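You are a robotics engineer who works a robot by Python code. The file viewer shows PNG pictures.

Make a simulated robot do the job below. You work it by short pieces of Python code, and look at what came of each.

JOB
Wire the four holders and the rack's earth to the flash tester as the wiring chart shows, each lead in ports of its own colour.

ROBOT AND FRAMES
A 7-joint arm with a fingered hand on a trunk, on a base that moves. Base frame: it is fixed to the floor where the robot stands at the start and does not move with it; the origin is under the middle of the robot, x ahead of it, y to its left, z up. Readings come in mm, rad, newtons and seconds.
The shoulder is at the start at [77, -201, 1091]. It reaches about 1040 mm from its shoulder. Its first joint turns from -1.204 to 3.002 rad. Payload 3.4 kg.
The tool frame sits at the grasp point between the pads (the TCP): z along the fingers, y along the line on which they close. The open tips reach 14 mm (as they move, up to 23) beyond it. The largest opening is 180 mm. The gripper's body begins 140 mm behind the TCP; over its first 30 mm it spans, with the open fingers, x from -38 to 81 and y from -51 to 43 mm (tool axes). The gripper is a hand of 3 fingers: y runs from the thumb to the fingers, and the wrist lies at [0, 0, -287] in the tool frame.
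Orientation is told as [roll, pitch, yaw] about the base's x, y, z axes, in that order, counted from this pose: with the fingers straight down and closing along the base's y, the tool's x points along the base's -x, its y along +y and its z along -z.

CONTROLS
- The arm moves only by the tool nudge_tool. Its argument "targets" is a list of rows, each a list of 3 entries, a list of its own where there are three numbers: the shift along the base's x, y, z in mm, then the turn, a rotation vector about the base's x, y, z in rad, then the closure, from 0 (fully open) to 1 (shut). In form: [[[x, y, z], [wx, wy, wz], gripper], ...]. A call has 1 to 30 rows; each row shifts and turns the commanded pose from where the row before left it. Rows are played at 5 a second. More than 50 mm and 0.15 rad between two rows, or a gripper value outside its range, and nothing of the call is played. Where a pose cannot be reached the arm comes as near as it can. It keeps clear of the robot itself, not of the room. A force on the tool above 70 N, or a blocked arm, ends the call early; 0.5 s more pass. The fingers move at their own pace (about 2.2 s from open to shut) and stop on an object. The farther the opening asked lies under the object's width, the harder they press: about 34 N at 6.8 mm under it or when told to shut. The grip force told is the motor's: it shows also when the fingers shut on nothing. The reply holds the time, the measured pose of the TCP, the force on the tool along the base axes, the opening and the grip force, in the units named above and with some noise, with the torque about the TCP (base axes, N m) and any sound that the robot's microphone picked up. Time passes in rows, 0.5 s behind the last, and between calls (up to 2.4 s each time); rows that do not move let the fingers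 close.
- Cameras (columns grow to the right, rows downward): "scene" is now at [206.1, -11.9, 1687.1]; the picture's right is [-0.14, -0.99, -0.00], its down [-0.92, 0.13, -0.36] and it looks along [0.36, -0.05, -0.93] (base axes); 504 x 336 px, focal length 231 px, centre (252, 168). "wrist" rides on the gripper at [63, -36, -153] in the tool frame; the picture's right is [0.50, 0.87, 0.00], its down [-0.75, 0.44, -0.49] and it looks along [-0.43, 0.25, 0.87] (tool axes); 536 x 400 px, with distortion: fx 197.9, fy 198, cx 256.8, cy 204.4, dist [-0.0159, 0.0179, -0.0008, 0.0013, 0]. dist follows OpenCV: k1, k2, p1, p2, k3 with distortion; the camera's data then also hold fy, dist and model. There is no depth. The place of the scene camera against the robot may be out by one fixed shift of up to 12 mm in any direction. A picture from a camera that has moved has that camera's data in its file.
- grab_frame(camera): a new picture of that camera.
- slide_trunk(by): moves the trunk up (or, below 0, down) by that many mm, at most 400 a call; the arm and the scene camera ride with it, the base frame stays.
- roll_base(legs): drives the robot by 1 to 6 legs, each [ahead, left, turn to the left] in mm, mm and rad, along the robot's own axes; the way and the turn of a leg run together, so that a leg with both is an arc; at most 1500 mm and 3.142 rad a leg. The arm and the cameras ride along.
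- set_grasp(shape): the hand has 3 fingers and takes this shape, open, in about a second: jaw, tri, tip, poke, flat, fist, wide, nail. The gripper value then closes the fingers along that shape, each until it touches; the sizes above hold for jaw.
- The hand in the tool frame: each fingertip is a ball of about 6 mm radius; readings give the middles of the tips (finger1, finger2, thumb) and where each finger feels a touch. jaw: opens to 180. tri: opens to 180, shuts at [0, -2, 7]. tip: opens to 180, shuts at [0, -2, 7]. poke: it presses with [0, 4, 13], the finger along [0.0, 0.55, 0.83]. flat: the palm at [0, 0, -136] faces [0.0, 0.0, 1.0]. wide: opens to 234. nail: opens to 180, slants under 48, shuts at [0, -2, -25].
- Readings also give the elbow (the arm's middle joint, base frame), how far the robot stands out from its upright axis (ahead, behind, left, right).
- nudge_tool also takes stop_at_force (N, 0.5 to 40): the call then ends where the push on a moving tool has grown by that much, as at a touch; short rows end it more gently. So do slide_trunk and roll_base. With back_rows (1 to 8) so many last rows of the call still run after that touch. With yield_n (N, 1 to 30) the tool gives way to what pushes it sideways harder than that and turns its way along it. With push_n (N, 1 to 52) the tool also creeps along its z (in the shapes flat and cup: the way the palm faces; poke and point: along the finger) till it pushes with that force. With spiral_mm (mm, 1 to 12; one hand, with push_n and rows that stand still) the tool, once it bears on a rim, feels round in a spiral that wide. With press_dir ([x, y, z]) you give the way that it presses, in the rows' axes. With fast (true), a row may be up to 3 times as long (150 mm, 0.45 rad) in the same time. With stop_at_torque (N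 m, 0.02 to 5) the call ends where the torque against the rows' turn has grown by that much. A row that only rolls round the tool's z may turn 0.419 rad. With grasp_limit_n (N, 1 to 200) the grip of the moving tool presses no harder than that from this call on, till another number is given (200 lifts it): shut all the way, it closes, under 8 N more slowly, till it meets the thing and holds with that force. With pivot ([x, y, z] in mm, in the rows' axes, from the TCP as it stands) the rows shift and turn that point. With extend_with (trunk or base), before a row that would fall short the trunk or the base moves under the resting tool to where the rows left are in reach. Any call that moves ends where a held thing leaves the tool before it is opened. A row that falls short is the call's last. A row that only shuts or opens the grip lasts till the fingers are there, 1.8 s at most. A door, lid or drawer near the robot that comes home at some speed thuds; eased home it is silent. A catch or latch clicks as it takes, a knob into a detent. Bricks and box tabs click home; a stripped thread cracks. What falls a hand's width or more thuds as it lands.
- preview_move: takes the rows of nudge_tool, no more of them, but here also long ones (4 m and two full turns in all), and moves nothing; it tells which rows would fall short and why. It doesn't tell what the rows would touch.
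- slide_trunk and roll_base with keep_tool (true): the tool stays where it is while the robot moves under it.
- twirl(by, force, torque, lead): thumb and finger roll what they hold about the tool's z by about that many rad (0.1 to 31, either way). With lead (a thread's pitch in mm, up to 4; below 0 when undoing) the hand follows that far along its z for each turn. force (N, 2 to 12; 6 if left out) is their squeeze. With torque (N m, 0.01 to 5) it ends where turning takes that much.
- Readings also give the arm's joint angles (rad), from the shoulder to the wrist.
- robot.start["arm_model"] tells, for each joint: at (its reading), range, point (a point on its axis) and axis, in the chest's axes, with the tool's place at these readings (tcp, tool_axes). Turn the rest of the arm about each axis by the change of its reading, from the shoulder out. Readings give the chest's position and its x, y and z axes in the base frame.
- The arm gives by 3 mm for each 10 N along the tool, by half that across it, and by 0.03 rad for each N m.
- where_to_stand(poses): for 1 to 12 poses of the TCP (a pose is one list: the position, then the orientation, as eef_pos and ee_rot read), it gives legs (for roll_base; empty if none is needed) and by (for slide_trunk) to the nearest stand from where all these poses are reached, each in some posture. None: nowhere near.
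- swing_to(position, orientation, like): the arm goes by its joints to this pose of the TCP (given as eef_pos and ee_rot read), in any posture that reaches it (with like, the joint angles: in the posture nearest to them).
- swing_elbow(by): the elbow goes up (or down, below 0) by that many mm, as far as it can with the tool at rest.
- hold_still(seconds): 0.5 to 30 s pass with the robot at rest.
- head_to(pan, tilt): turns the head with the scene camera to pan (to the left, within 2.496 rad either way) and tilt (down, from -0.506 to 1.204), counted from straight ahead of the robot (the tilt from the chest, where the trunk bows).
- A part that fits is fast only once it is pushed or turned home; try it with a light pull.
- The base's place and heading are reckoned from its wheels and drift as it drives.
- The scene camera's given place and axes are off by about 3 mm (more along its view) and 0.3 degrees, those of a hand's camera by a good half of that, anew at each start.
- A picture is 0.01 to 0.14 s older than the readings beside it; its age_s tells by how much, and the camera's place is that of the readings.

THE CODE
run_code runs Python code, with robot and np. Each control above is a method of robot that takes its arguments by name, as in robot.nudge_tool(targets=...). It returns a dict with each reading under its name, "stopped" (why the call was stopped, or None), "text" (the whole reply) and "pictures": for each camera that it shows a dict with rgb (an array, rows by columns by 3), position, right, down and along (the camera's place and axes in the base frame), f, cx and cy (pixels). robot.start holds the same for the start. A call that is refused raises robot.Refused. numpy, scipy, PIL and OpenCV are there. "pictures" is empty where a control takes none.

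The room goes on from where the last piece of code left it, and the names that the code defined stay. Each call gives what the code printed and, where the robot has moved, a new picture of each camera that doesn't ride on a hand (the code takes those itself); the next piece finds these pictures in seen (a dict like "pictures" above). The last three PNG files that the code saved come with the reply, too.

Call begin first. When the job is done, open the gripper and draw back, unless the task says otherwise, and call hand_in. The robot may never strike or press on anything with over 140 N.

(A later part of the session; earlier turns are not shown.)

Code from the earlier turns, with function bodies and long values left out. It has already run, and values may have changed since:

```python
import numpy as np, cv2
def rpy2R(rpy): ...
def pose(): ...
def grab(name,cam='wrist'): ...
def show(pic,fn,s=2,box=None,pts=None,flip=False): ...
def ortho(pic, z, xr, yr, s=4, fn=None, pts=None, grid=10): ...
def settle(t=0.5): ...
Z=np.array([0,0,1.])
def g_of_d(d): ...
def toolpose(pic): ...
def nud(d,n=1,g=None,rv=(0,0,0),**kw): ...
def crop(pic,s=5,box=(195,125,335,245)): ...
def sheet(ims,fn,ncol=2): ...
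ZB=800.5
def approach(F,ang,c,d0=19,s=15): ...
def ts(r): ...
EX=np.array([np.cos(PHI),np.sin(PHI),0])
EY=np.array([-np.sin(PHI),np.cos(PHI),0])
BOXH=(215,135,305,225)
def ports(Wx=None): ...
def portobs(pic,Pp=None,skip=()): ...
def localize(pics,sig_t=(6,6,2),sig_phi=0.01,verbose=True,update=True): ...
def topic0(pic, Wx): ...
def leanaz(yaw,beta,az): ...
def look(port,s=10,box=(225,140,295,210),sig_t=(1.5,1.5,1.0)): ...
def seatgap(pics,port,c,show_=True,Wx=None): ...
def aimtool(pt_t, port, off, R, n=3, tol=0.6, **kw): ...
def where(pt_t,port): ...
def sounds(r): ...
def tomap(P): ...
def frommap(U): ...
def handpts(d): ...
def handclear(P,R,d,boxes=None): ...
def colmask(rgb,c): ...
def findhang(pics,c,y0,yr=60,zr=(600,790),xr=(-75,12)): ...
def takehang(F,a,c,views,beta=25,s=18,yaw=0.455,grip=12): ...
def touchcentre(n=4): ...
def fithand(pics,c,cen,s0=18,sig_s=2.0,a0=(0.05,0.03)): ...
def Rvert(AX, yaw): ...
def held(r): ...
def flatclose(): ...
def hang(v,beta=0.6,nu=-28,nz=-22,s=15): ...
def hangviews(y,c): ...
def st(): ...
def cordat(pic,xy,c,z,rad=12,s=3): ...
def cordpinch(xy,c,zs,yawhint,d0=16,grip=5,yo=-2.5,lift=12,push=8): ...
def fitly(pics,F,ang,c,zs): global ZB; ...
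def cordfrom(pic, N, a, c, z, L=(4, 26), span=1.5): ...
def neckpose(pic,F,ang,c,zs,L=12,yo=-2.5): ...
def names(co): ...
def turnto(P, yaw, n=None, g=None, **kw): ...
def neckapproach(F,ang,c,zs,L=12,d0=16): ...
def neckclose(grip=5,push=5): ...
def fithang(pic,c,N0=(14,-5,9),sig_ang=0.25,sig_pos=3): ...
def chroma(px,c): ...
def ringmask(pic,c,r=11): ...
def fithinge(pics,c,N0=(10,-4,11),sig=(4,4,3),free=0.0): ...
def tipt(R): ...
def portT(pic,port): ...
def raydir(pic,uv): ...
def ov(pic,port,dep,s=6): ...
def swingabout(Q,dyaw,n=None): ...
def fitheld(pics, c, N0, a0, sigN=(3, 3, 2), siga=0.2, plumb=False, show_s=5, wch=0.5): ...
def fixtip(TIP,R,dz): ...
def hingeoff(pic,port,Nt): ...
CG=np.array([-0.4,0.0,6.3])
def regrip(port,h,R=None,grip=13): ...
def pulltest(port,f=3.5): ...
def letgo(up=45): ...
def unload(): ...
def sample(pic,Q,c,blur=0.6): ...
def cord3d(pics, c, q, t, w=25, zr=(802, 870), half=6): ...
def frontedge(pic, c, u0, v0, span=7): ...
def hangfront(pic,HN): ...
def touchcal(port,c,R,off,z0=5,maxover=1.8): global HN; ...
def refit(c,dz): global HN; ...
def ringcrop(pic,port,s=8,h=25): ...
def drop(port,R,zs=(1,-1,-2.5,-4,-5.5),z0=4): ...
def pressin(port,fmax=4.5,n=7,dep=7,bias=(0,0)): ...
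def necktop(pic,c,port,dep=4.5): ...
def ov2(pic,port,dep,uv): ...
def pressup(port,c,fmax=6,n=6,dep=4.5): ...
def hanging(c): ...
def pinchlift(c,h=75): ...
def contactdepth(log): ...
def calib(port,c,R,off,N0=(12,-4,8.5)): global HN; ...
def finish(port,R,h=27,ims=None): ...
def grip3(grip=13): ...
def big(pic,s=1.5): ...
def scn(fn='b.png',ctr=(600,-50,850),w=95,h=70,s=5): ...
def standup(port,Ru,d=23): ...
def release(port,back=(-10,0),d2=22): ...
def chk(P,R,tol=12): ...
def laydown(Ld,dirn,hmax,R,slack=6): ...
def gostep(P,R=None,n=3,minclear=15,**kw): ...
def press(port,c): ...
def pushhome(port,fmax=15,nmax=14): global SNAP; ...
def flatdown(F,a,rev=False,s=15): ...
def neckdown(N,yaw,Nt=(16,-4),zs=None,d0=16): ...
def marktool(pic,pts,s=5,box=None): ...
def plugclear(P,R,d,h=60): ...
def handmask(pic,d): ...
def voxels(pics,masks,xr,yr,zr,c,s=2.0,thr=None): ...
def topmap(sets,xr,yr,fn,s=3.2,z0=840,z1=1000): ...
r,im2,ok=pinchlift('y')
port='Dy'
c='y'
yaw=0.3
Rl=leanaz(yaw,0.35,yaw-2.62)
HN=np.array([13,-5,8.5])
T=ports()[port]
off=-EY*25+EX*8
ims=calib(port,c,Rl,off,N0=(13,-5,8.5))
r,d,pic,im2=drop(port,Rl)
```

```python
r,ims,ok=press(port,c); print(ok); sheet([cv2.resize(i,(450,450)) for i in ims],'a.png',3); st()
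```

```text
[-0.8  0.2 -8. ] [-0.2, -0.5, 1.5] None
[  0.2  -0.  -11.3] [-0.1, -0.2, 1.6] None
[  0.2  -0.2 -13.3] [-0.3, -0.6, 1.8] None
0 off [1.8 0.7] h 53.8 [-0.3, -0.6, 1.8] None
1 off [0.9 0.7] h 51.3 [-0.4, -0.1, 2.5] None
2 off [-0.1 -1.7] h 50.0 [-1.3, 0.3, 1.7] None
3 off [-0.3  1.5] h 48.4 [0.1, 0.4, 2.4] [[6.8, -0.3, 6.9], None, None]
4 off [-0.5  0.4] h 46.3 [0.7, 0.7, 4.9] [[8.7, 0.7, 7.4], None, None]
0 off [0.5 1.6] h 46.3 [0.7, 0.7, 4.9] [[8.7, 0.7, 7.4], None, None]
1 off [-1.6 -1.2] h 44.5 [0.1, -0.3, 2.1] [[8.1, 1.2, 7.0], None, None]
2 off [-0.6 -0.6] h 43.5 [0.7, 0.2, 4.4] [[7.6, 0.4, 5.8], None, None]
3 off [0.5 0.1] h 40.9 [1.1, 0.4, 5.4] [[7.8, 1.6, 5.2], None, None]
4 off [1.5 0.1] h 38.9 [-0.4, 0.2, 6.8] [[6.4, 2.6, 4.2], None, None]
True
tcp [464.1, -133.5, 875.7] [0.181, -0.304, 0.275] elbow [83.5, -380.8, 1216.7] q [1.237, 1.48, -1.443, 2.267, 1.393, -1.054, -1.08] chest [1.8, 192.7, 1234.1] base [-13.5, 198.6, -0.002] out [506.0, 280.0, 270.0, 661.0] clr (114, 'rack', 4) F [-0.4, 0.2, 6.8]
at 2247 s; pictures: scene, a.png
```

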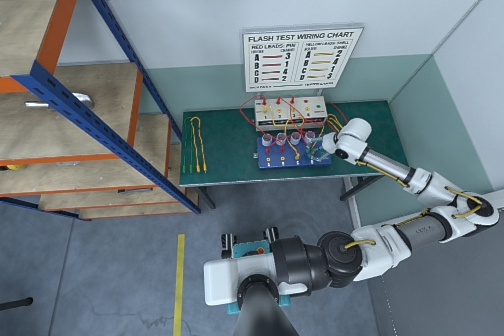

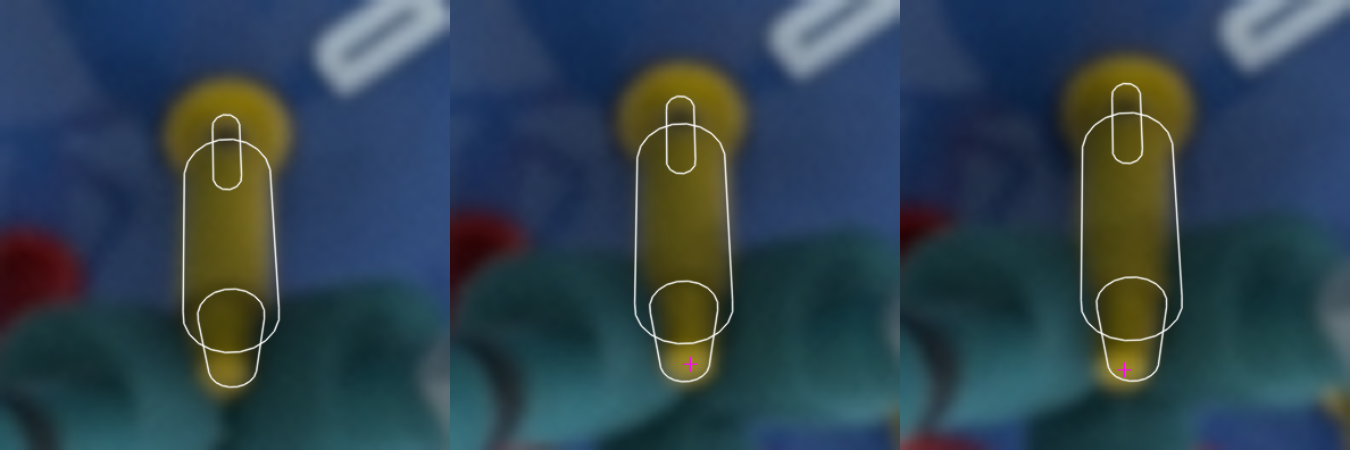

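```python
Ru=leanaz(0.455,0.04,np.pi); print(plugclear(T+Z*27-Ru@CG,Ru,17,h=48),plugclear(T+Z*15-Ru@CG,Ru,17,h=48))
pic,im2=standup(port,Ru,d=18); sheet([cv2.resize(i,(450,450)) for i in im2],'a.png',2); st(); show(pic,'b.png',2)
```

```text
(17.9, 'Dr') (17.9, 'Dr')
[0.8, 0.0, 0.5] None
tcp [455.5, -138.5, 887.8] [-0.019, -0.036, 0.454] elbow [149.8, -363.2, 1197.8] q [1.323, 1.286, -1.422, 2.236, 1.389, -1.497, -1.08] chest [3.6, 192.2, 1235.2] base [-13.4, 198.6, -0.002] out [510.0, 280.0, 270.0, 642.0] clr (123, 'rack', 4) F [0.8, 0.0, 0.5]
at 2253 s; pictures: scene, a.png, b.png
```

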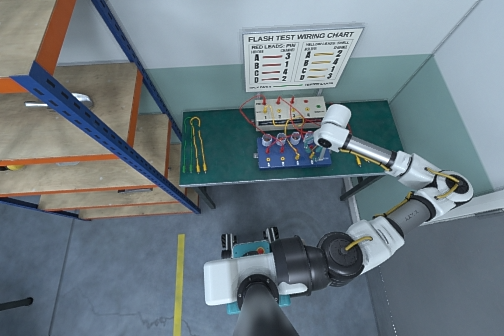

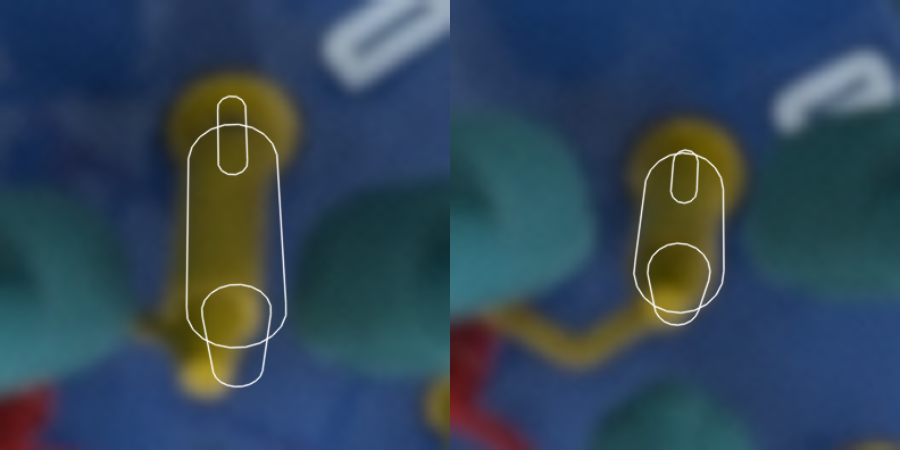

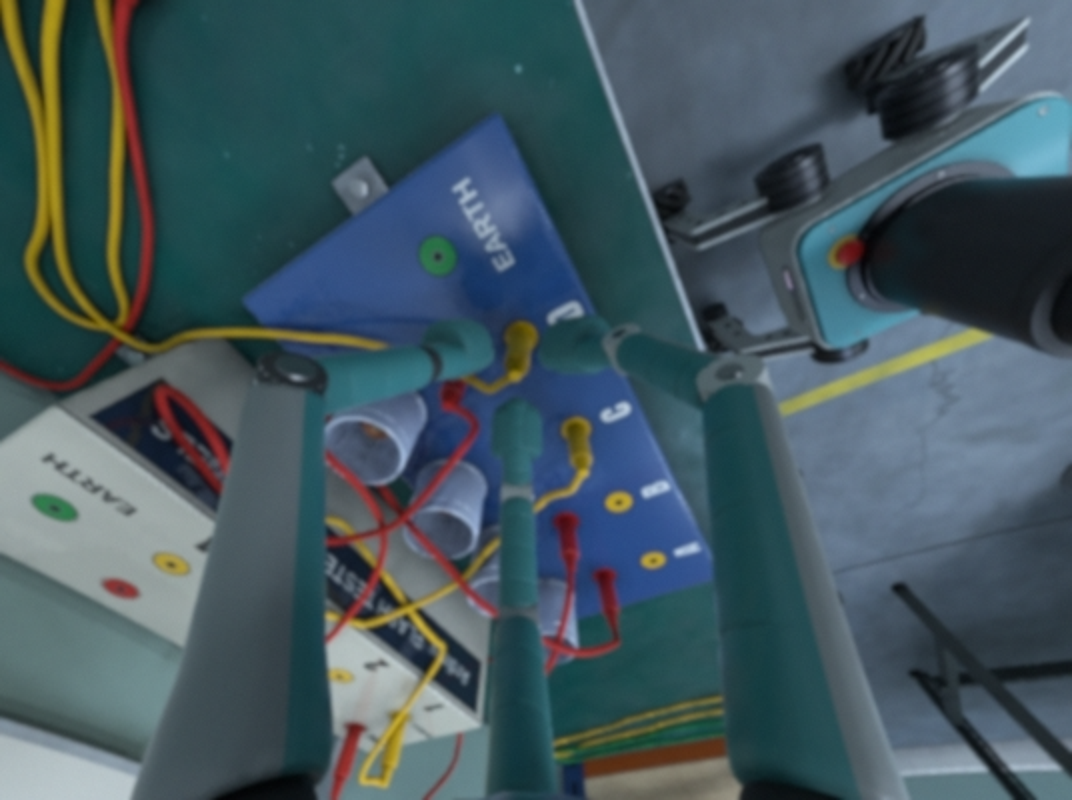

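```python
SNAP=False; ok,ims=finish(port,Ru,h=27); print(ok,SNAP); sheet([cv2.resize(i,(400,400)) for i in ims],'a.png',3)
if ok and SNAP:
    r=release(port,back=(-10,0),d2=20); pic=grab('w'); show(pic,'b.png',2); sheet(seatgap([pic],port,c),'c.png',2)
st()
```

```text
[-0.2  0.1 -0.1] [0.0, -1.1, 0.7]
F [0.1, -0.4, -0.3] w 8.3 gf 13.1 tips [[7, 5, 7], [-10, 6, 7], [0, -8, 7]] touch [[4.1, 3.1, 6.6], [-5.6, 3.7, 7.3], [-0.6, -5.2, 7.3]] 
start [-0.1  0.5 25.8] [0.4, -0.5, -0.1]
25.0/3.6 24.5/6.2 23.7/8.2 22.6/11.1 19.0/9.7* 18.1/10.5 17.7/15.3 snap True side [-1.2, -0.1] [-0.2 -0.8]
True True
[-0.4, 0.4, -0.2] 
[0.8, 0.6, -0.6] 
[-0.3, 0.3, 0.8] 
tcp [438.9, -140.1, 943.8] [-0.02, -0.035, 0.454] elbow [141.7, -367.1, 1217.0] q [1.447, 1.332, -1.389, 2.299, 1.515, -1.59, -1.066] chest [3.2, 193.2, 1231.8] base [-13.5, 198.6, -0.002] out [495.0, 280.0, 270.0, 648.0] clr (176, 'sidewall', 1) F [-0.3, 0.3, 0.8]
at 2280 s; pictures: scene, a.png, b.png, c.png
```

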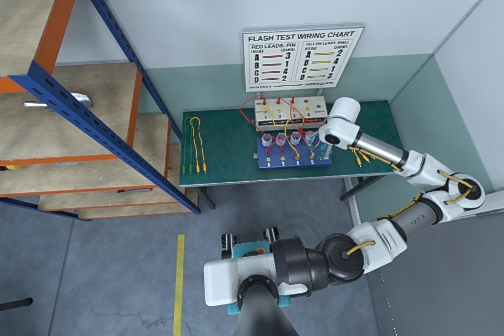

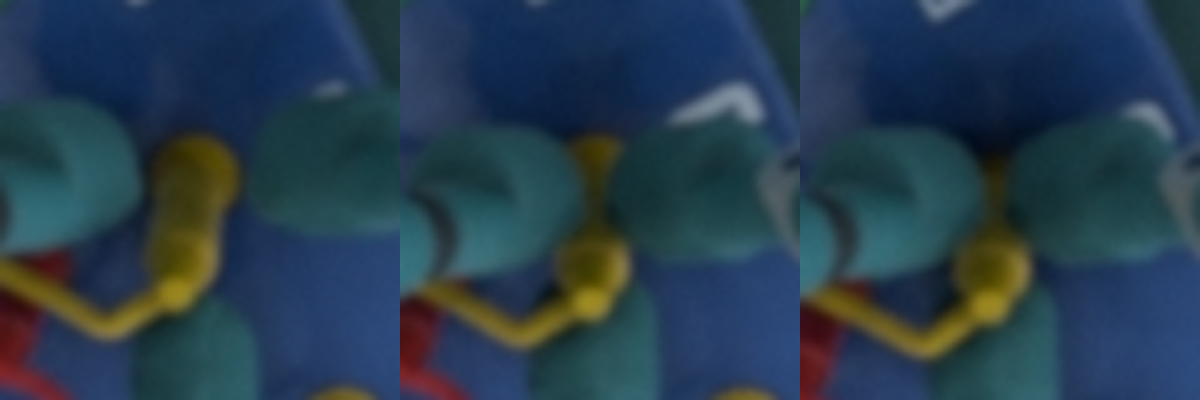

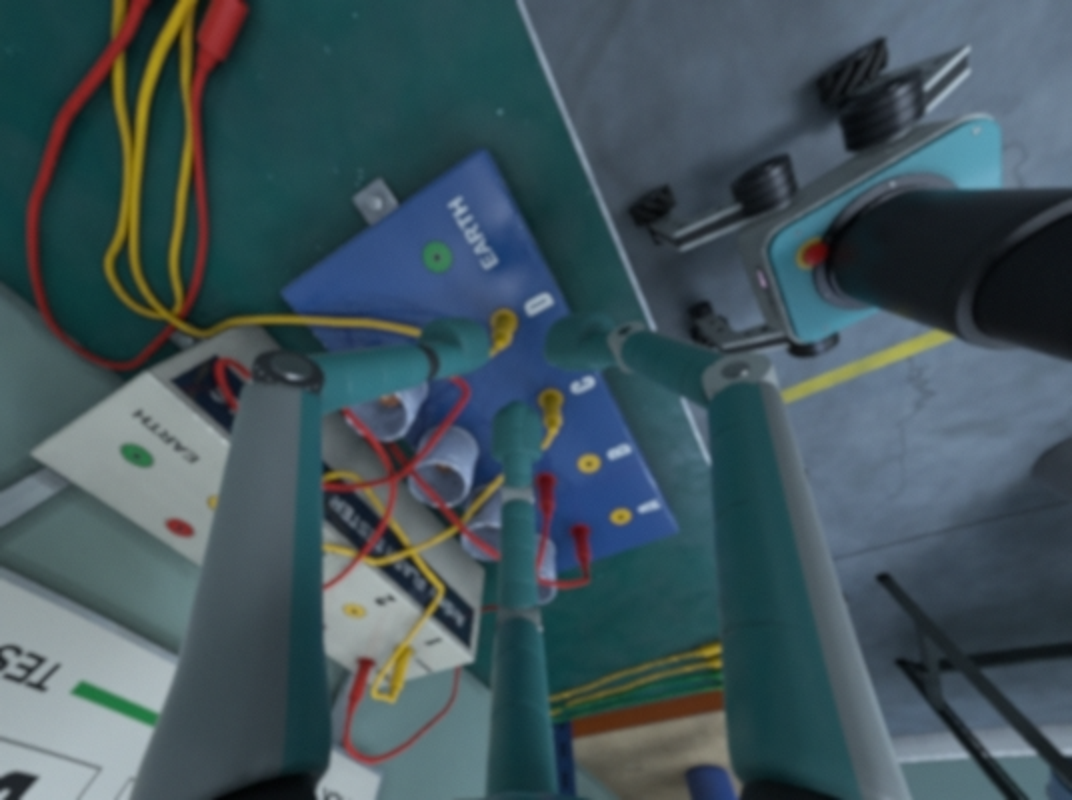

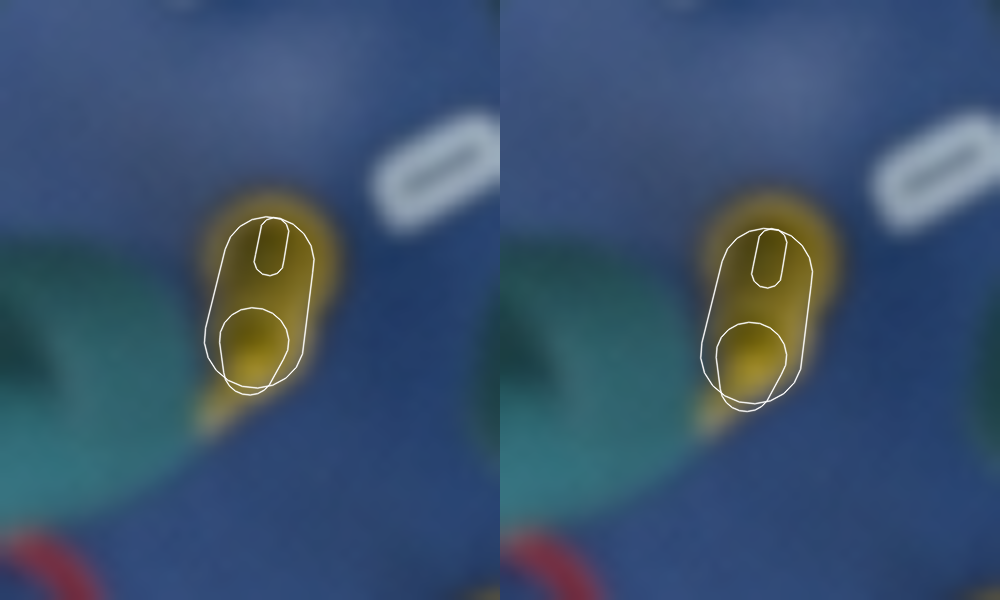

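```python
R_=leanaz(-1.64,0.1,np.pi); Pp=np.array([688,-104,921.]); print(plugclear(Pp,R_,6,h=50),handclear(Pp,R_,6,['chart']))
r=gostep([500,-150,1000],rpy2R([0,0,-0.4]),n=1,step=30,g=g_of_d(10)); r=gostep([640,-120,1000],R_,n=2,step=25); r=gostep(Pp+[0,0,45],R_,n=1,step=15); nud([0,0,0],2,g=1.0,grasp_limit_n=4)
pic=grab('q'); r=nud(Pp-toolpose(pic)[0],8,stop_at_force=2.5); ts(r); ims=[grab('q')['rgb']]
r=nud([-32,36,0],10,stop_at_force=2.5); ts(r); settle(1.0); ims.append(grab('q')['rgb'])
r=nud([8,-10,0],4,stop_at_force=2.5); r=nud([6,-10,50],6,stop_at_force=2.5); ts(r); ims.append(grab('q')['rgb']); sheet(ims,'a.png',3); st()
```

```text
(15.1, '3r') (39.7, 'chart')
F [0.1, 0.5, 0.5] w 0.0 gf 3.8 tips [[4, 3, 8], [-5, 3, 8], [0, -4, 8]] touch None 
F [0.1, -0.7, 0.0] w 0.0 gf 5.0 tips [[5, 4, 8], [-5, 3, 8], [0, -4, 8]] touch None 
F [0.3, 0.9, 0.0] w 0.0 gf 4.1 tips [[5, 4, 8], [-5, 3, 8], [0, -4, 8]] touch None 
tcp [667.4, -89.8, 969.9] [0.099, 0.007, -1.641] elbow [312.1, -254.8, 1212.5] q [1.506, 0.791, -1.358, 1.566, 1.417, -1.637, 0.82] chest [6.0, 194.2, 1233.1] base [-13.5, 198.6, -0.002] out [714.0, 280.0, 270.0, 537.0] clr (61, 'chart', 3) F [0.3, 0.9, 0.0]
at 2298 s; pictures: scene, a.png
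```

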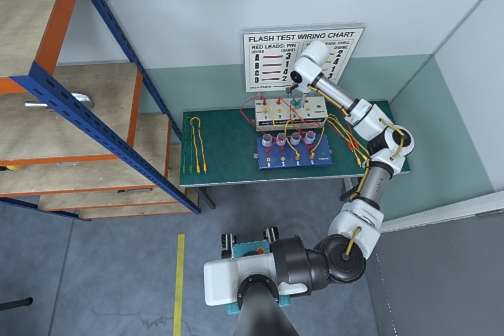

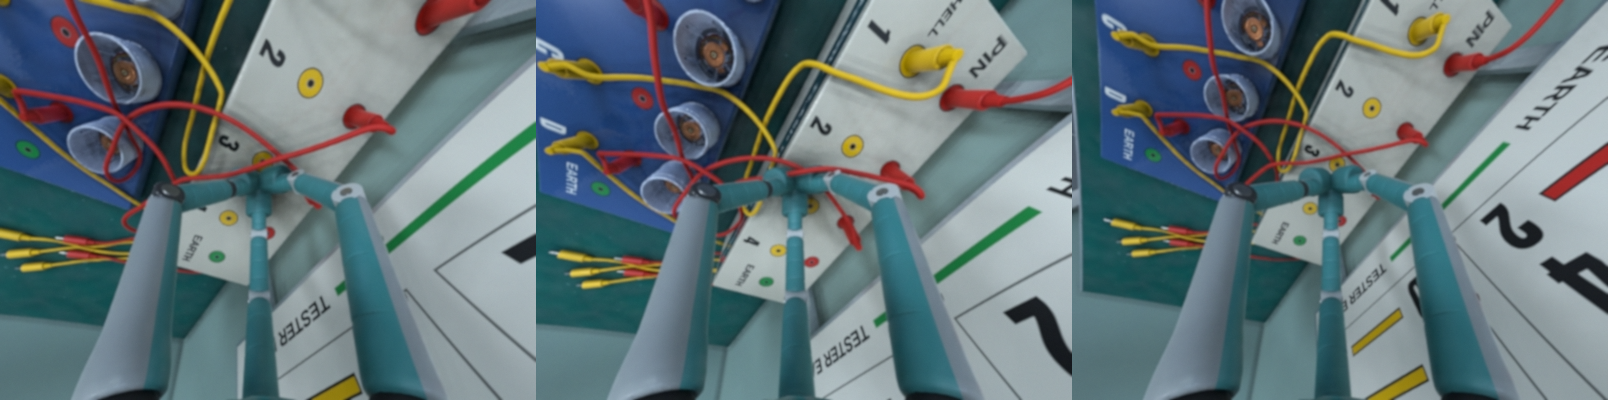

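```python
def survey(views,fn='b.png',xr=(600,770),yr=(-200,60),zr=(895,985),s=4.2,d=45,z0=890,z1=970,cols='yr'):
    VP=[]
    for P_,R_ in views:
        gostep(P_,R_,n=1,step=25,g=g_of_d(d)); settle(0.5); VP.append(grab('v'))
    MS=[handmask(p_,d) for p_ in VP]
    sets=[(voxels(VP,MS,xr,yr,zr,c_,s=1.5),'x' if c_=='y' else 'o') for c_ in cols]; topmap(sets,xr,yr,fn,s=s,z0=z0,z1=z1); return VP,sets
r=nud([-10,0,35],3)
VP,sets=survey([([660,-130,1010],leanaz(-1.64,0.15,np.pi)),([620,-170,1010],leanaz(-1.64,0.35,-2.3)),([650,-60,1015],leanaz(-2.0,0.3,2.6)),([660,-110,1010],leanaz(-2.7,0.25,np.pi))]); sheet([p_['rgb'] for p_ in VP],'a.png',2)
```

```text
at 2308 s; pictures: scene, b.png, a.png
```

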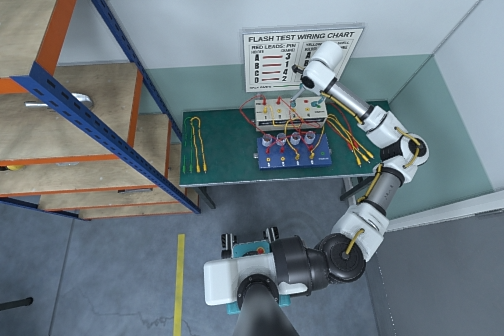

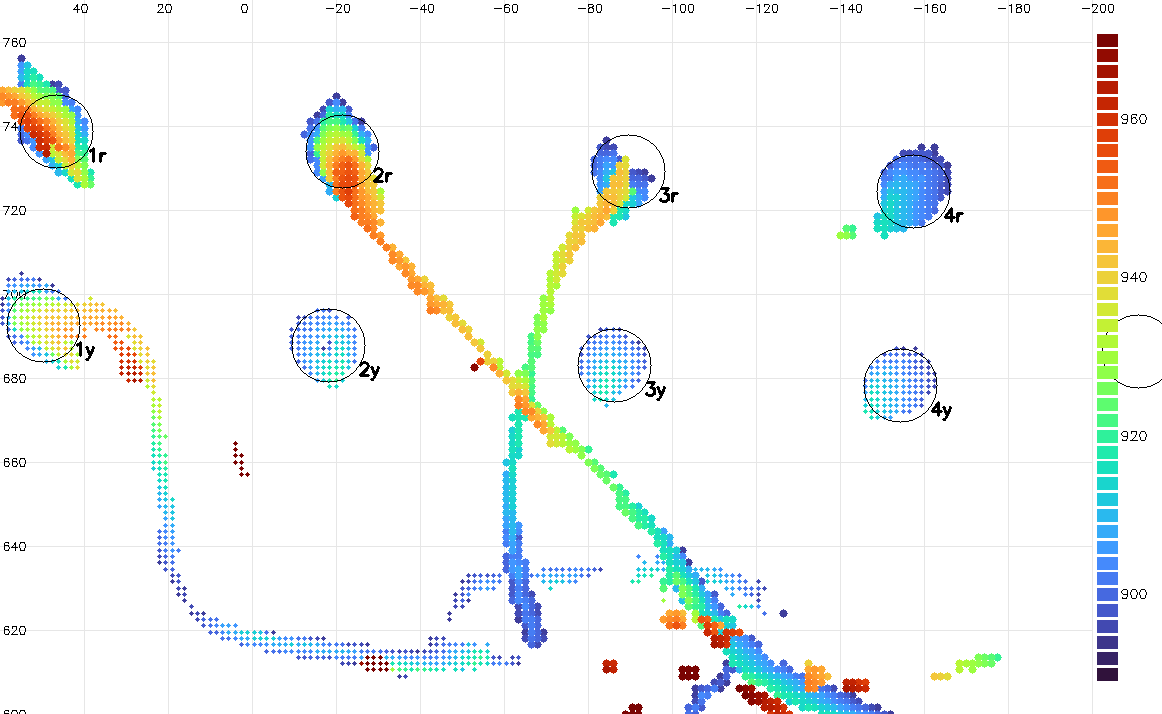

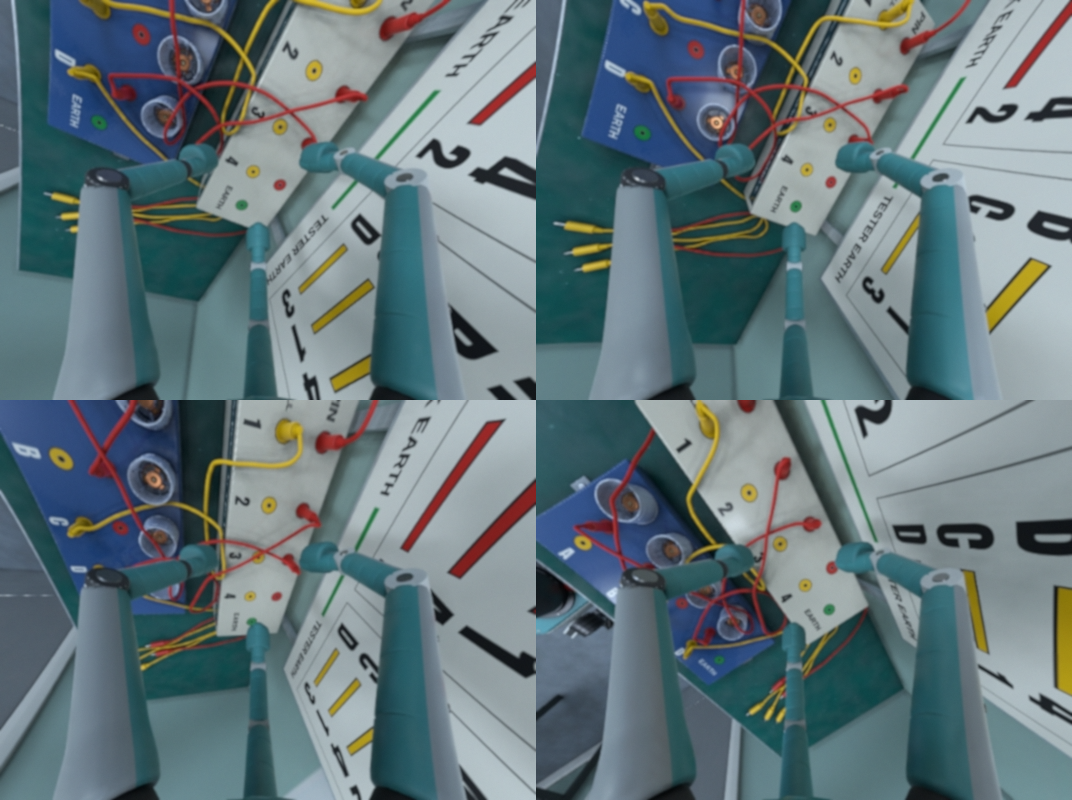

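```python
r=gostep([560,-250,1010],rpy2R([0,0,-1.4]),n=2,step=30,g=g_of_d(35)); r=gostep([490,-345,920],rpy2R([0,0,-0.1]),n=2,step=30); settle(0.5); pa=grab('v')
r=gostep([505,-370,885],rpy2R([0,0,-0.1]),n=1,step=20); settle(0.5); pic=grab('v'); show(pic,'a.png',2); ortho(pic,ZB+5,(370,540),(-450,-290),s=6,fn='b.png'); st()
```

```text
tcp [504.6, -368.5, 883.1] [-0.002, -0.005, -0.098] elbow [136.9, -371.0, 1203.0] q [1.335, 1.342, -1.386, 1.644, 1.494, -1.487, -1.178] chest [3.4, 192.2, 1233.0] base [-13.4, 198.6, -0.002] out [592.0, 280.0, 270.0, 648.0] clr (173, 'sidewall', 0) F [-0.2, 0.2, -0.2]
at 2318 s; pictures: scene, a.png, b.png
```

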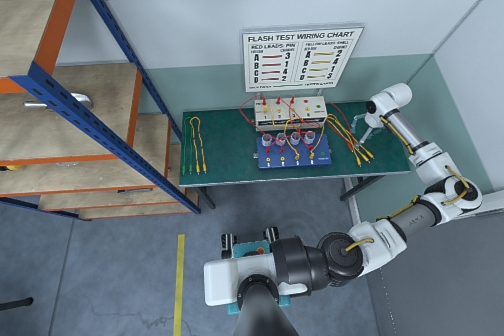

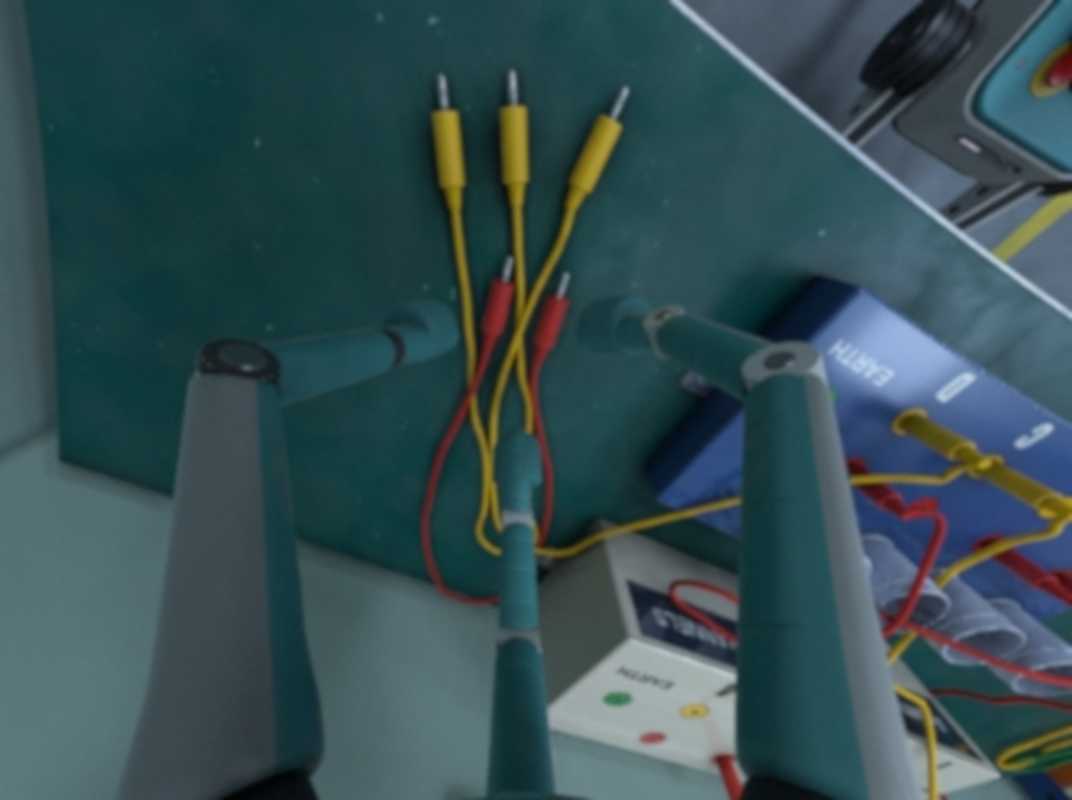

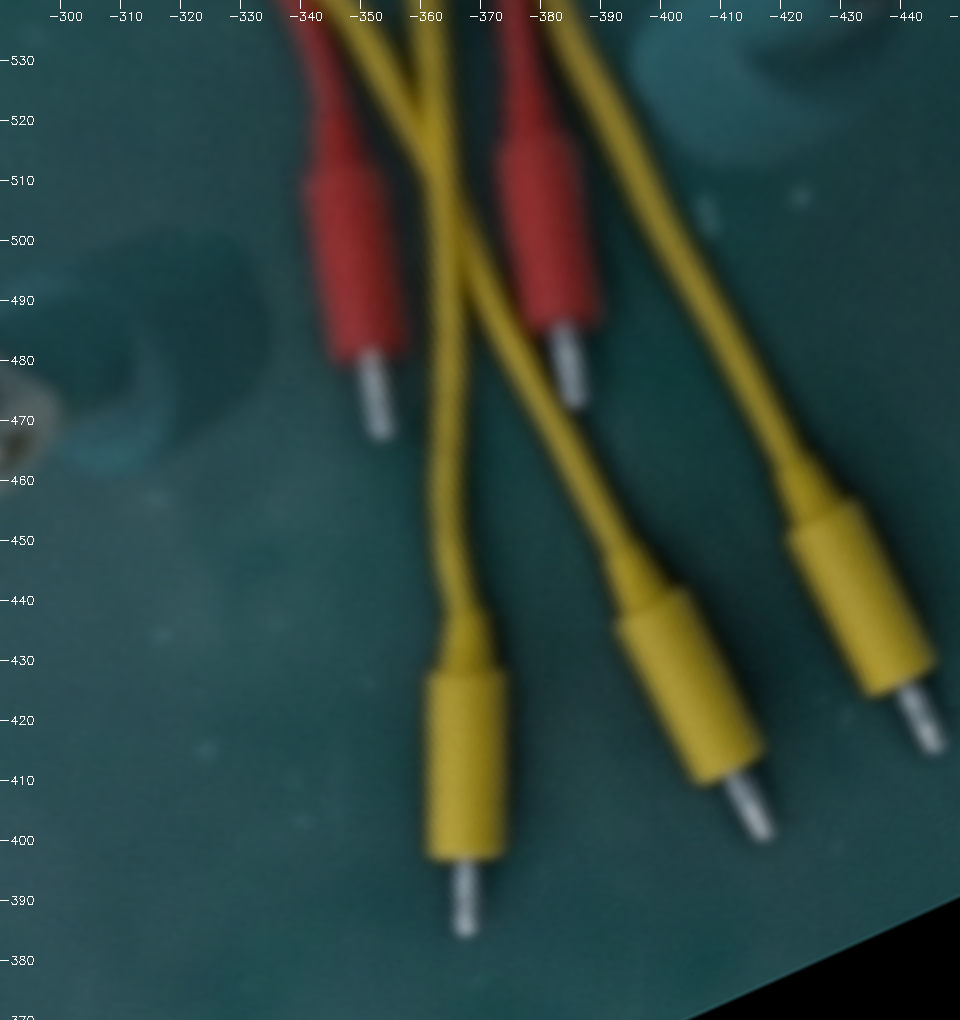

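```python
gostep([415,-364,880],rpy2R([0,0,0]),n=1,step=20,g=g_of_d(26))
F,a,ims=approach([397,-367.5],np.pi,'y'); r,im2=flatclose(); print(held(r)); sheet([cv2.resize(i,(400,400)) for i in ims+im2],'a.png',4)
if held(r):
    P_=pose()[0]; r=turnto(P_+[3,38,0],-0.3,n=8,stop_at_force=3); r=nud([0,0,-12],10,stop_at_force=2.5); ts(r); nud([0,0,1],1); r=nud([0,0,0],3,g=g_of_d(17)); r=nud([0,0,20],4); r=nud([40,-15,45],4,g=g_of_d(28))
    pic=grab('v'); ortho(pic,ZB+5,(370,540),(-450,-290),s=6,fn='b.png')
st()
```

```text
far fit [ 397.175 -366.538    3.136] 0.35
near fit [ 397.731 -367.64     3.15 ] 0.4
err [ 1.142 -0.732  4.823]
eef_pos [412.5, -365.7, 814.8] | ee_rot [0.005, 0.002, 0.009] | force [0.7, 0.3, 0.7] | torque [-0.01, -0.02, 0.02] | width 26.3 | grip_force 0.1 | fingertips [[15.5, 8.8, 6.9], [-17.3, 10.5, 6.6], [0.2, -18.8, 7.2]] | touch None | stopped stopped in row 12: the force on the tool changed by as much as was asked; the commanded pose now lies on the row's line, as far along as the tool got
err [-0.162 -1.175 -0.13 ]
F [1.2, 0.3, 2.9] w 16.0 gf 3.3 tips [[10, 7, 7], [-11, 7, 7], [0, -14, 7]] touch [[9.7, 2.3, 8.3], [-11.4, 3.1, 8.6], [0.1, -11.2, 9.6]] 
F [-0.5, 0.8, 0.2] w 15.4 gf 3.2 tips [[9, 7, 7], [-10, 7, 6], [0, -14, 7]] touch [[10.2, 1.4, 8.9], [-10.2, 2.5, 7.2], [0.4, -8.7, 7.0]] 
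True
F [-0.8, -0.4, 0.6] w 15.5 gf 2.8 tips [[9, 7, 7], [-10, 7, 6], [0, -14, 7]] touch [[8.4, 1.9, 8.4], [-10.9, 1.8, 7.2], [-0.6, -10.5, 6.5]] stopped in row 9: the force on the tool changed by as much as was asked; the commanded pose now lies on the row's line, as far along as the tool got
tcp [454.6, -342.1, 880.7] [0.006, 0.0, -0.301] elbow [88.7, -381.4, 1210.9] q [1.227, 1.466, -1.312, 1.868, 1.494, -1.459, -0.874] chest [4.7, 193.0, 1232.6] base [-13.5, 198.6, -0.002] out [542.0, 280.0, 270.0, 657.0] clr (160, 'sidewall', 1) F [-0.5, -0.2, 0.3]
at 2338 s; pictures: scene, a.png, b.png
```

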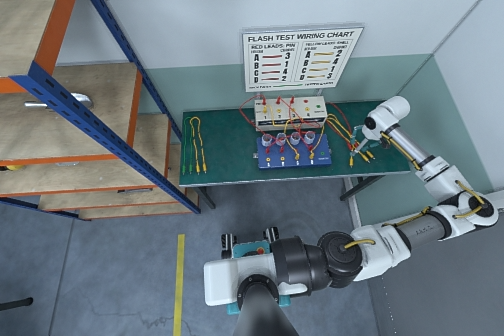

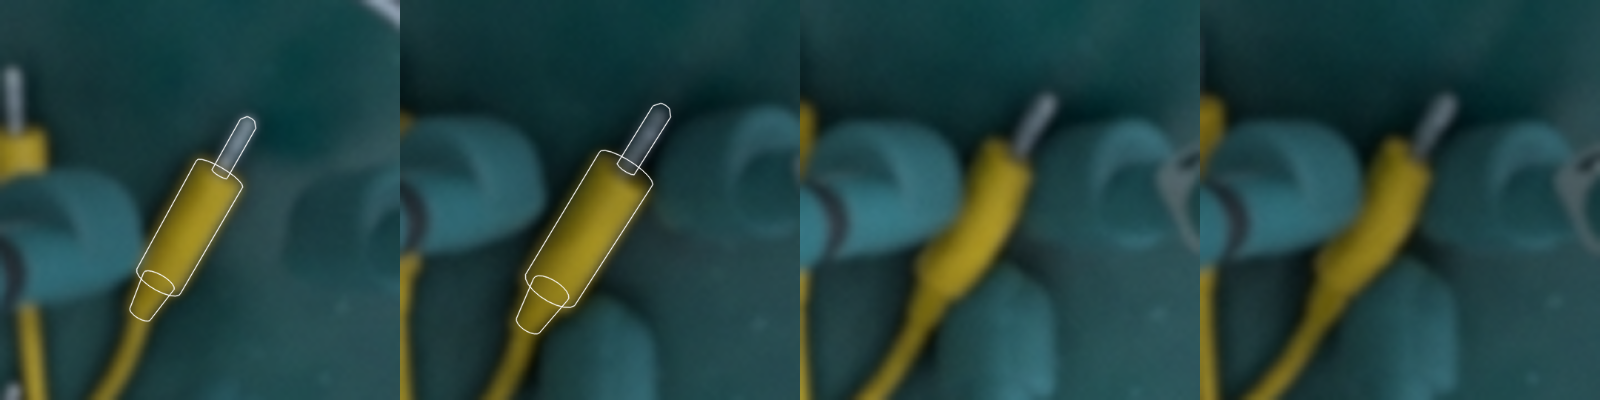

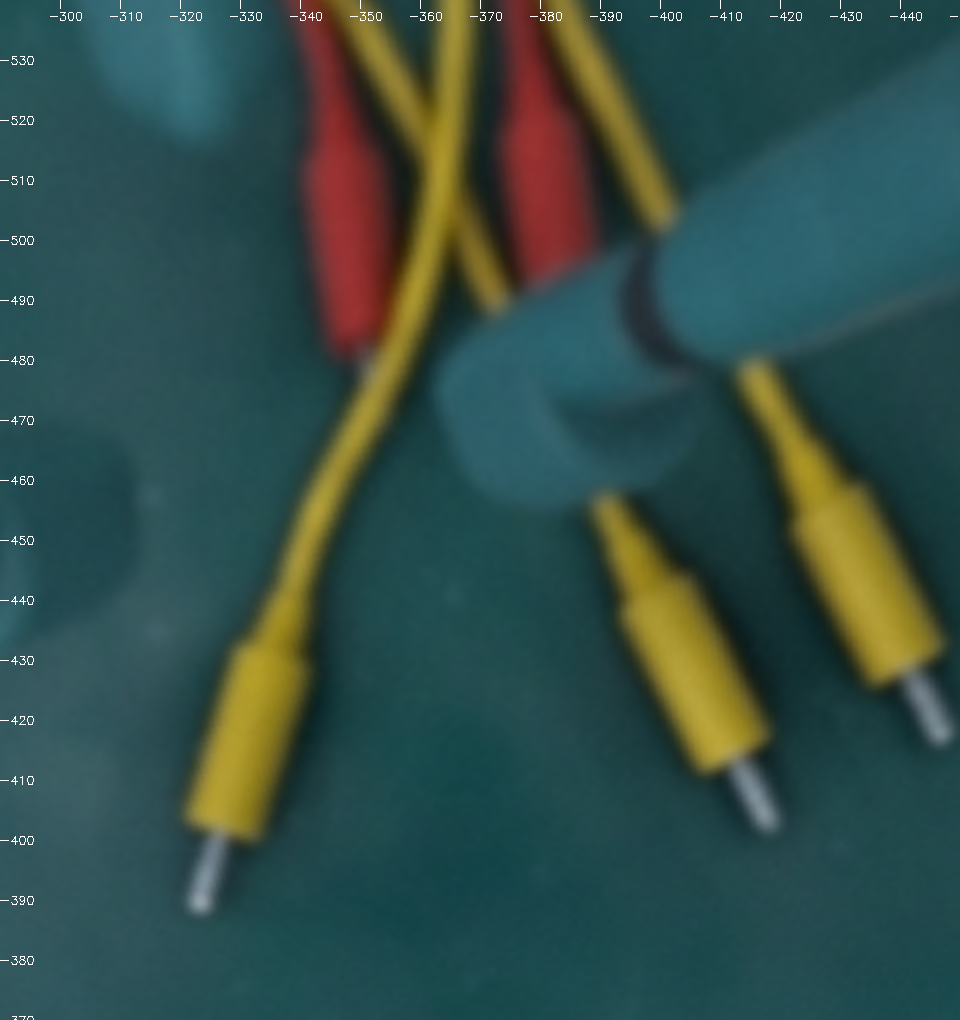

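```python
r,ims=neckapproach([401,-327],2.85,'y',ZB,L=15.5); ims[-1]=marktool(grab('q'),[(13,-5,8.5),(3.5,-1,8.5)])
r,im2,ok=pinchlift('y'); print(ok); sheet([cv2.resize(i,(400,400)) for i in ims+im2],'a.png',3); st(); show(grab('w'),'b.png',2)
```

```text
plug [ 401.46  -326.789  807.   ] 2.84 e 0.34 neck [ 439.692 -338.549  807.   ] yaw -0.32
plug [ 400.872 -325.087  807.   ] 2.85 e 0.32 neck [ 439.14  -336.732  807.   ] yaw -0.32
err [ 0.256 -0.624  6.626]
eef_pos [453.7, -340.4, 814.4] | ee_rot [-0.001, 0.001, -0.323] | force [0.1, -0.2, 0.3] | torque [0.01, 0.02, -0.03] | width 21.7 | grip_force 0.1 | fingertips [[13.9, 8.2, 7.4], [-15.0, 8.8, 6.6], [-0.2, -17.7, 6.6]] | touch None | stopped stopped in row 11: the force on the tool changed by as much as was asked; the commanded pose now lies on the row's line, as far along as the tool got
err [ 0.232  0.834 -0.967]
F [2.0, 0.4, 5.0] w 20.6 gf 0.0 tips [[14, 8, 7], [-14, 8, 7], [0, -18, 7]] touch [None, [-13.3, 8.4, 13.8], None] 
F [2.8, -0.3, 7.5] w 0.1 gf 0.0 tips [[8, 7, 8], [-11, 7, 8], [0, -4, 7]] touch [[9.9, 3.7, 16.1], [-12.2, 5.2, 16.3], [0.9, -5.4, 16.3]] 
F [0.8, 0.2, 0.3] w 0.1 gf 4.6 tips [[9, 6, 7], [-7, 5, 8], [0, -4, 7]] touch None 
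F [-0.1, 0.4, -0.7] w 0.1 gf 5.1 tips [[9, 6, 7], [-7, 5, 8], [0, -4, 7]] touch None 
near 233 far 332
False
tcp [454.2, -340.6, 899.3] [0.003, 0.004, -0.321] elbow [85.6, -378.8, 1214.3] q [1.21, 1.468, -1.244, 1.874, 1.508, -1.511, -0.852] chest [2.3, 192.2, 1234.0] base [-13.5, 198.6, -0.002] out [530.0, 280.0, 270.0, 657.0] clr (158, 'sidewall', 0) F [-0.1, 0.4, -0.7]
at 2351 s; pictures: scene, a.png, b.png
```

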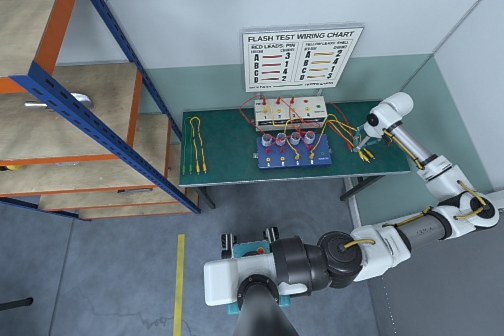

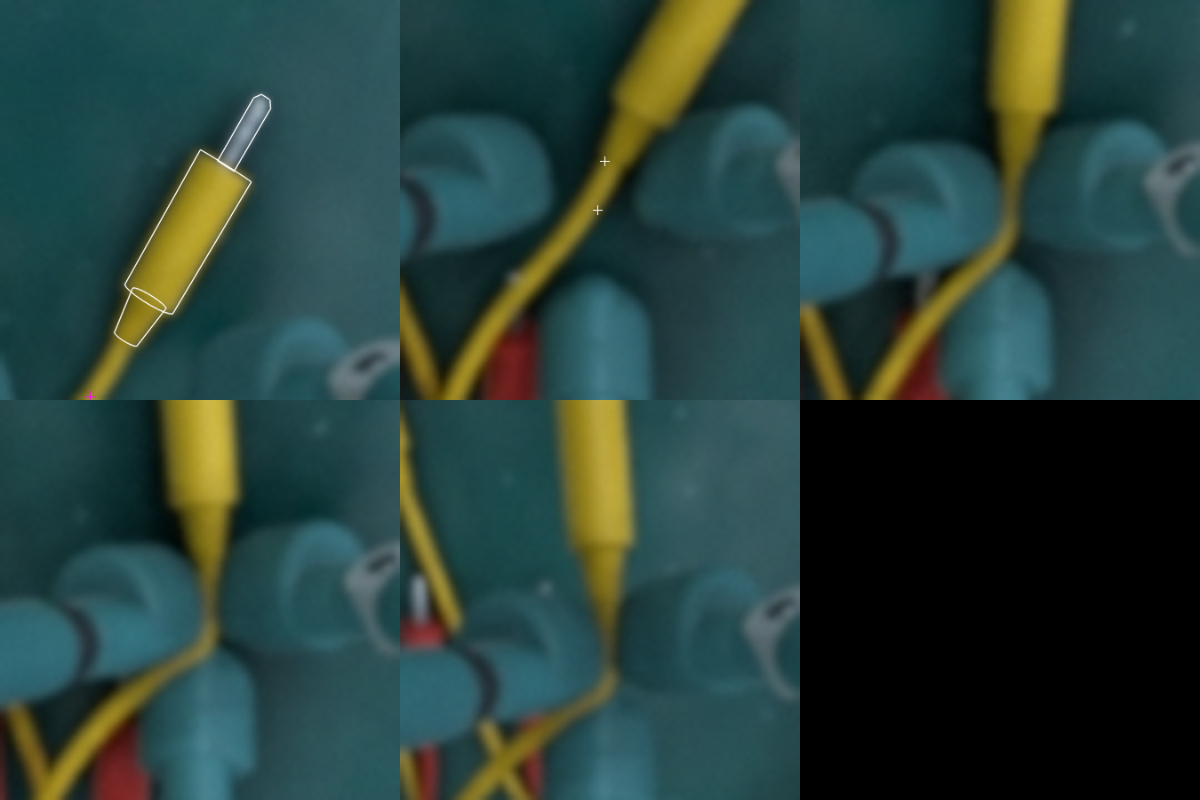

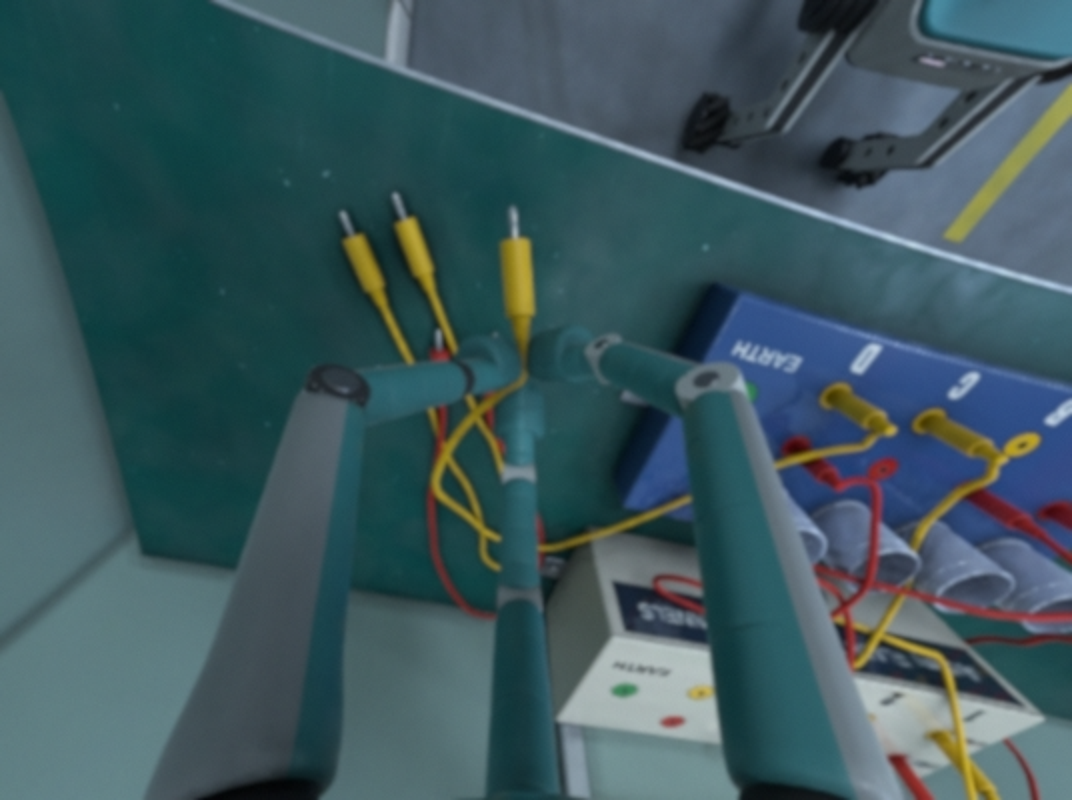

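```python
r=nud([0,0,-68],7); r=nud([0,0,-20],12,stop_at_force=2.5); ts(r)
r=nud([0,0,1.5],2); r=nud([0,0,0],3,g=g_of_d(17)); r=settle(0.5); ims=[crop(grab('q'),5,BOXH)]
r=nud([0,0,35],6); r=nud([10,-25,10],3,g=g_of_d(28)); settle(0.5); pa=grab('w'); r=nud([8,50,0],3); settle(0.5); pb=grab('w')
F,a,x,e=fitly([pa,pb],[402,-335],3.1,'y',ZB); print(F,x[2],e); N=F-40*a; t=cordfrom(pb,N,a,'y',ZB); print(N,t)
for s_ in (6,12,18,24): print(s_,cord3d([pa,pb],'y',(N-t*s_)[:2],t,w=8,zr=(801,825)))
ortho(pb,ZB+7,(380,510),(-400,-290),s=7,fn='a.png',pts=[F,N])
```

```text
F [0.0, -0.2, -1.3] w 0.1 gf 5.1 tips [[10, 5, 7], [-7, 5, 8], [0, -4, 7]] touch None stopped in row 12: the force on the tool changed by as much as was asked; the commanded pose now lies on the row's line, as far along as the tool got
[ 389.85  -335.744  807.   ] 3.1732680159108635 0.2785179536702395
[ 429.83  -334.478  807.   ] [-0.197  0.98  -0.   ]
6 (array([ 424.319, -341.705,  805.99 ]), np.float64(0.010419321413264274))
12 (array([ 427.245, -347.237,  807.068]), np.float64(0.26440246917328375))
18 (array([ 429.21 , -352.962,  806.858]), np.float64(0.31401197553286336))
24 (array([ 427.613, -359.403,  804.801]), np.float64(0.0616575209691639))
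at 2364 s; pictures: scene, a.png
```

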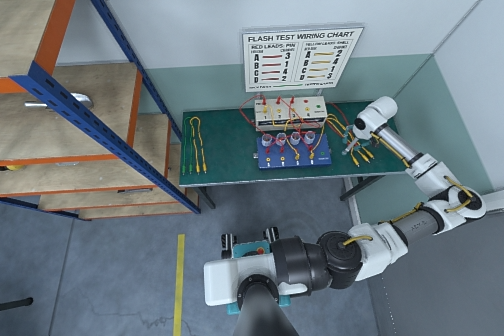

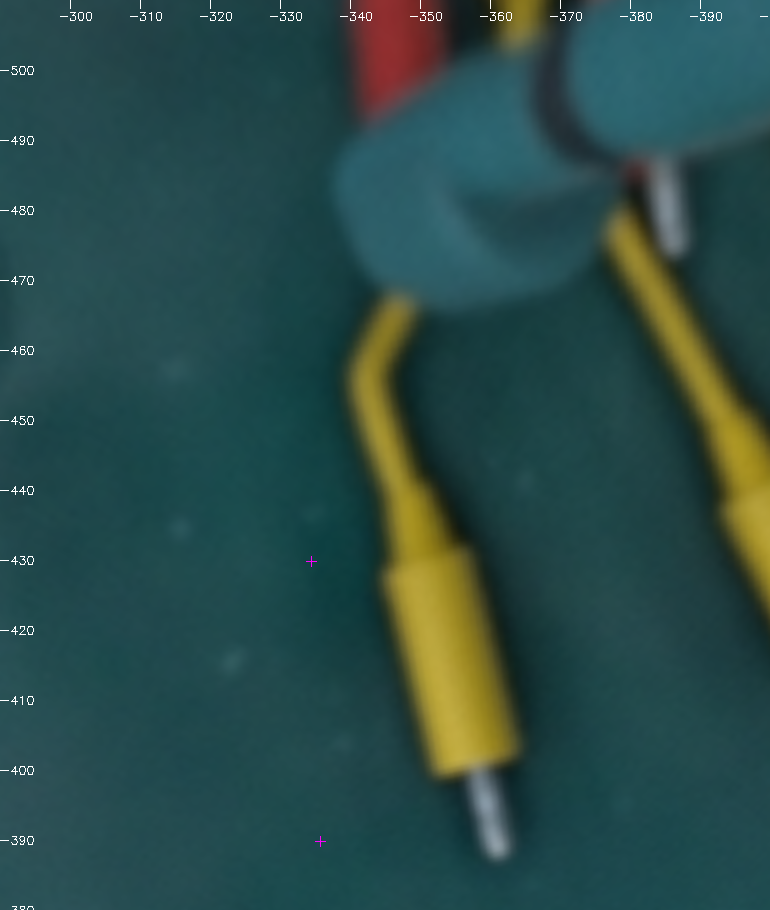

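```python
F,a,x,e=fitly([pa,pb],[401,-358],-2.9,'y',ZB); print(F,x[2],e); N=F-40*a; t=cordfrom(pb,N,a,'y',ZB,L=(3,14)); print(N,t)
for s_ in (4,8,12,16): print(s_,cord3d([pa,pb],'y',(N-t*s_)[:2],t,w=6,zr=(801,825)))
print(cord3d([pa,pb],'y',(463,-345),(0.87,-0.5),w=6,zr=(801,825)))
```

```text
[ 399.974 -357.639  807.004] -2.8959359037474734 0.4282903967356022
[ 438.773 -347.912  807.004] [-0.95  -0.312 -0.   ]
4 (array([ 442.324, -345.907,  813.104]), np.float64(0.26606491181419434))
8 (array([ 446.061, -344.465,  808.159]), np.float64(0.24056745013545322))
12 (array([ 449.805, -343.046,  805.524]), np.float64(0.193192042873447))
16 (array([ 454.392, -344.192,  815.893]), np.float64(0.18299524403648487))
(array([ 462.826, -345.303,  807.315]), np.float64(0.263813882899587))
at 2364 s; pictures: none, as the robot has not moved
```

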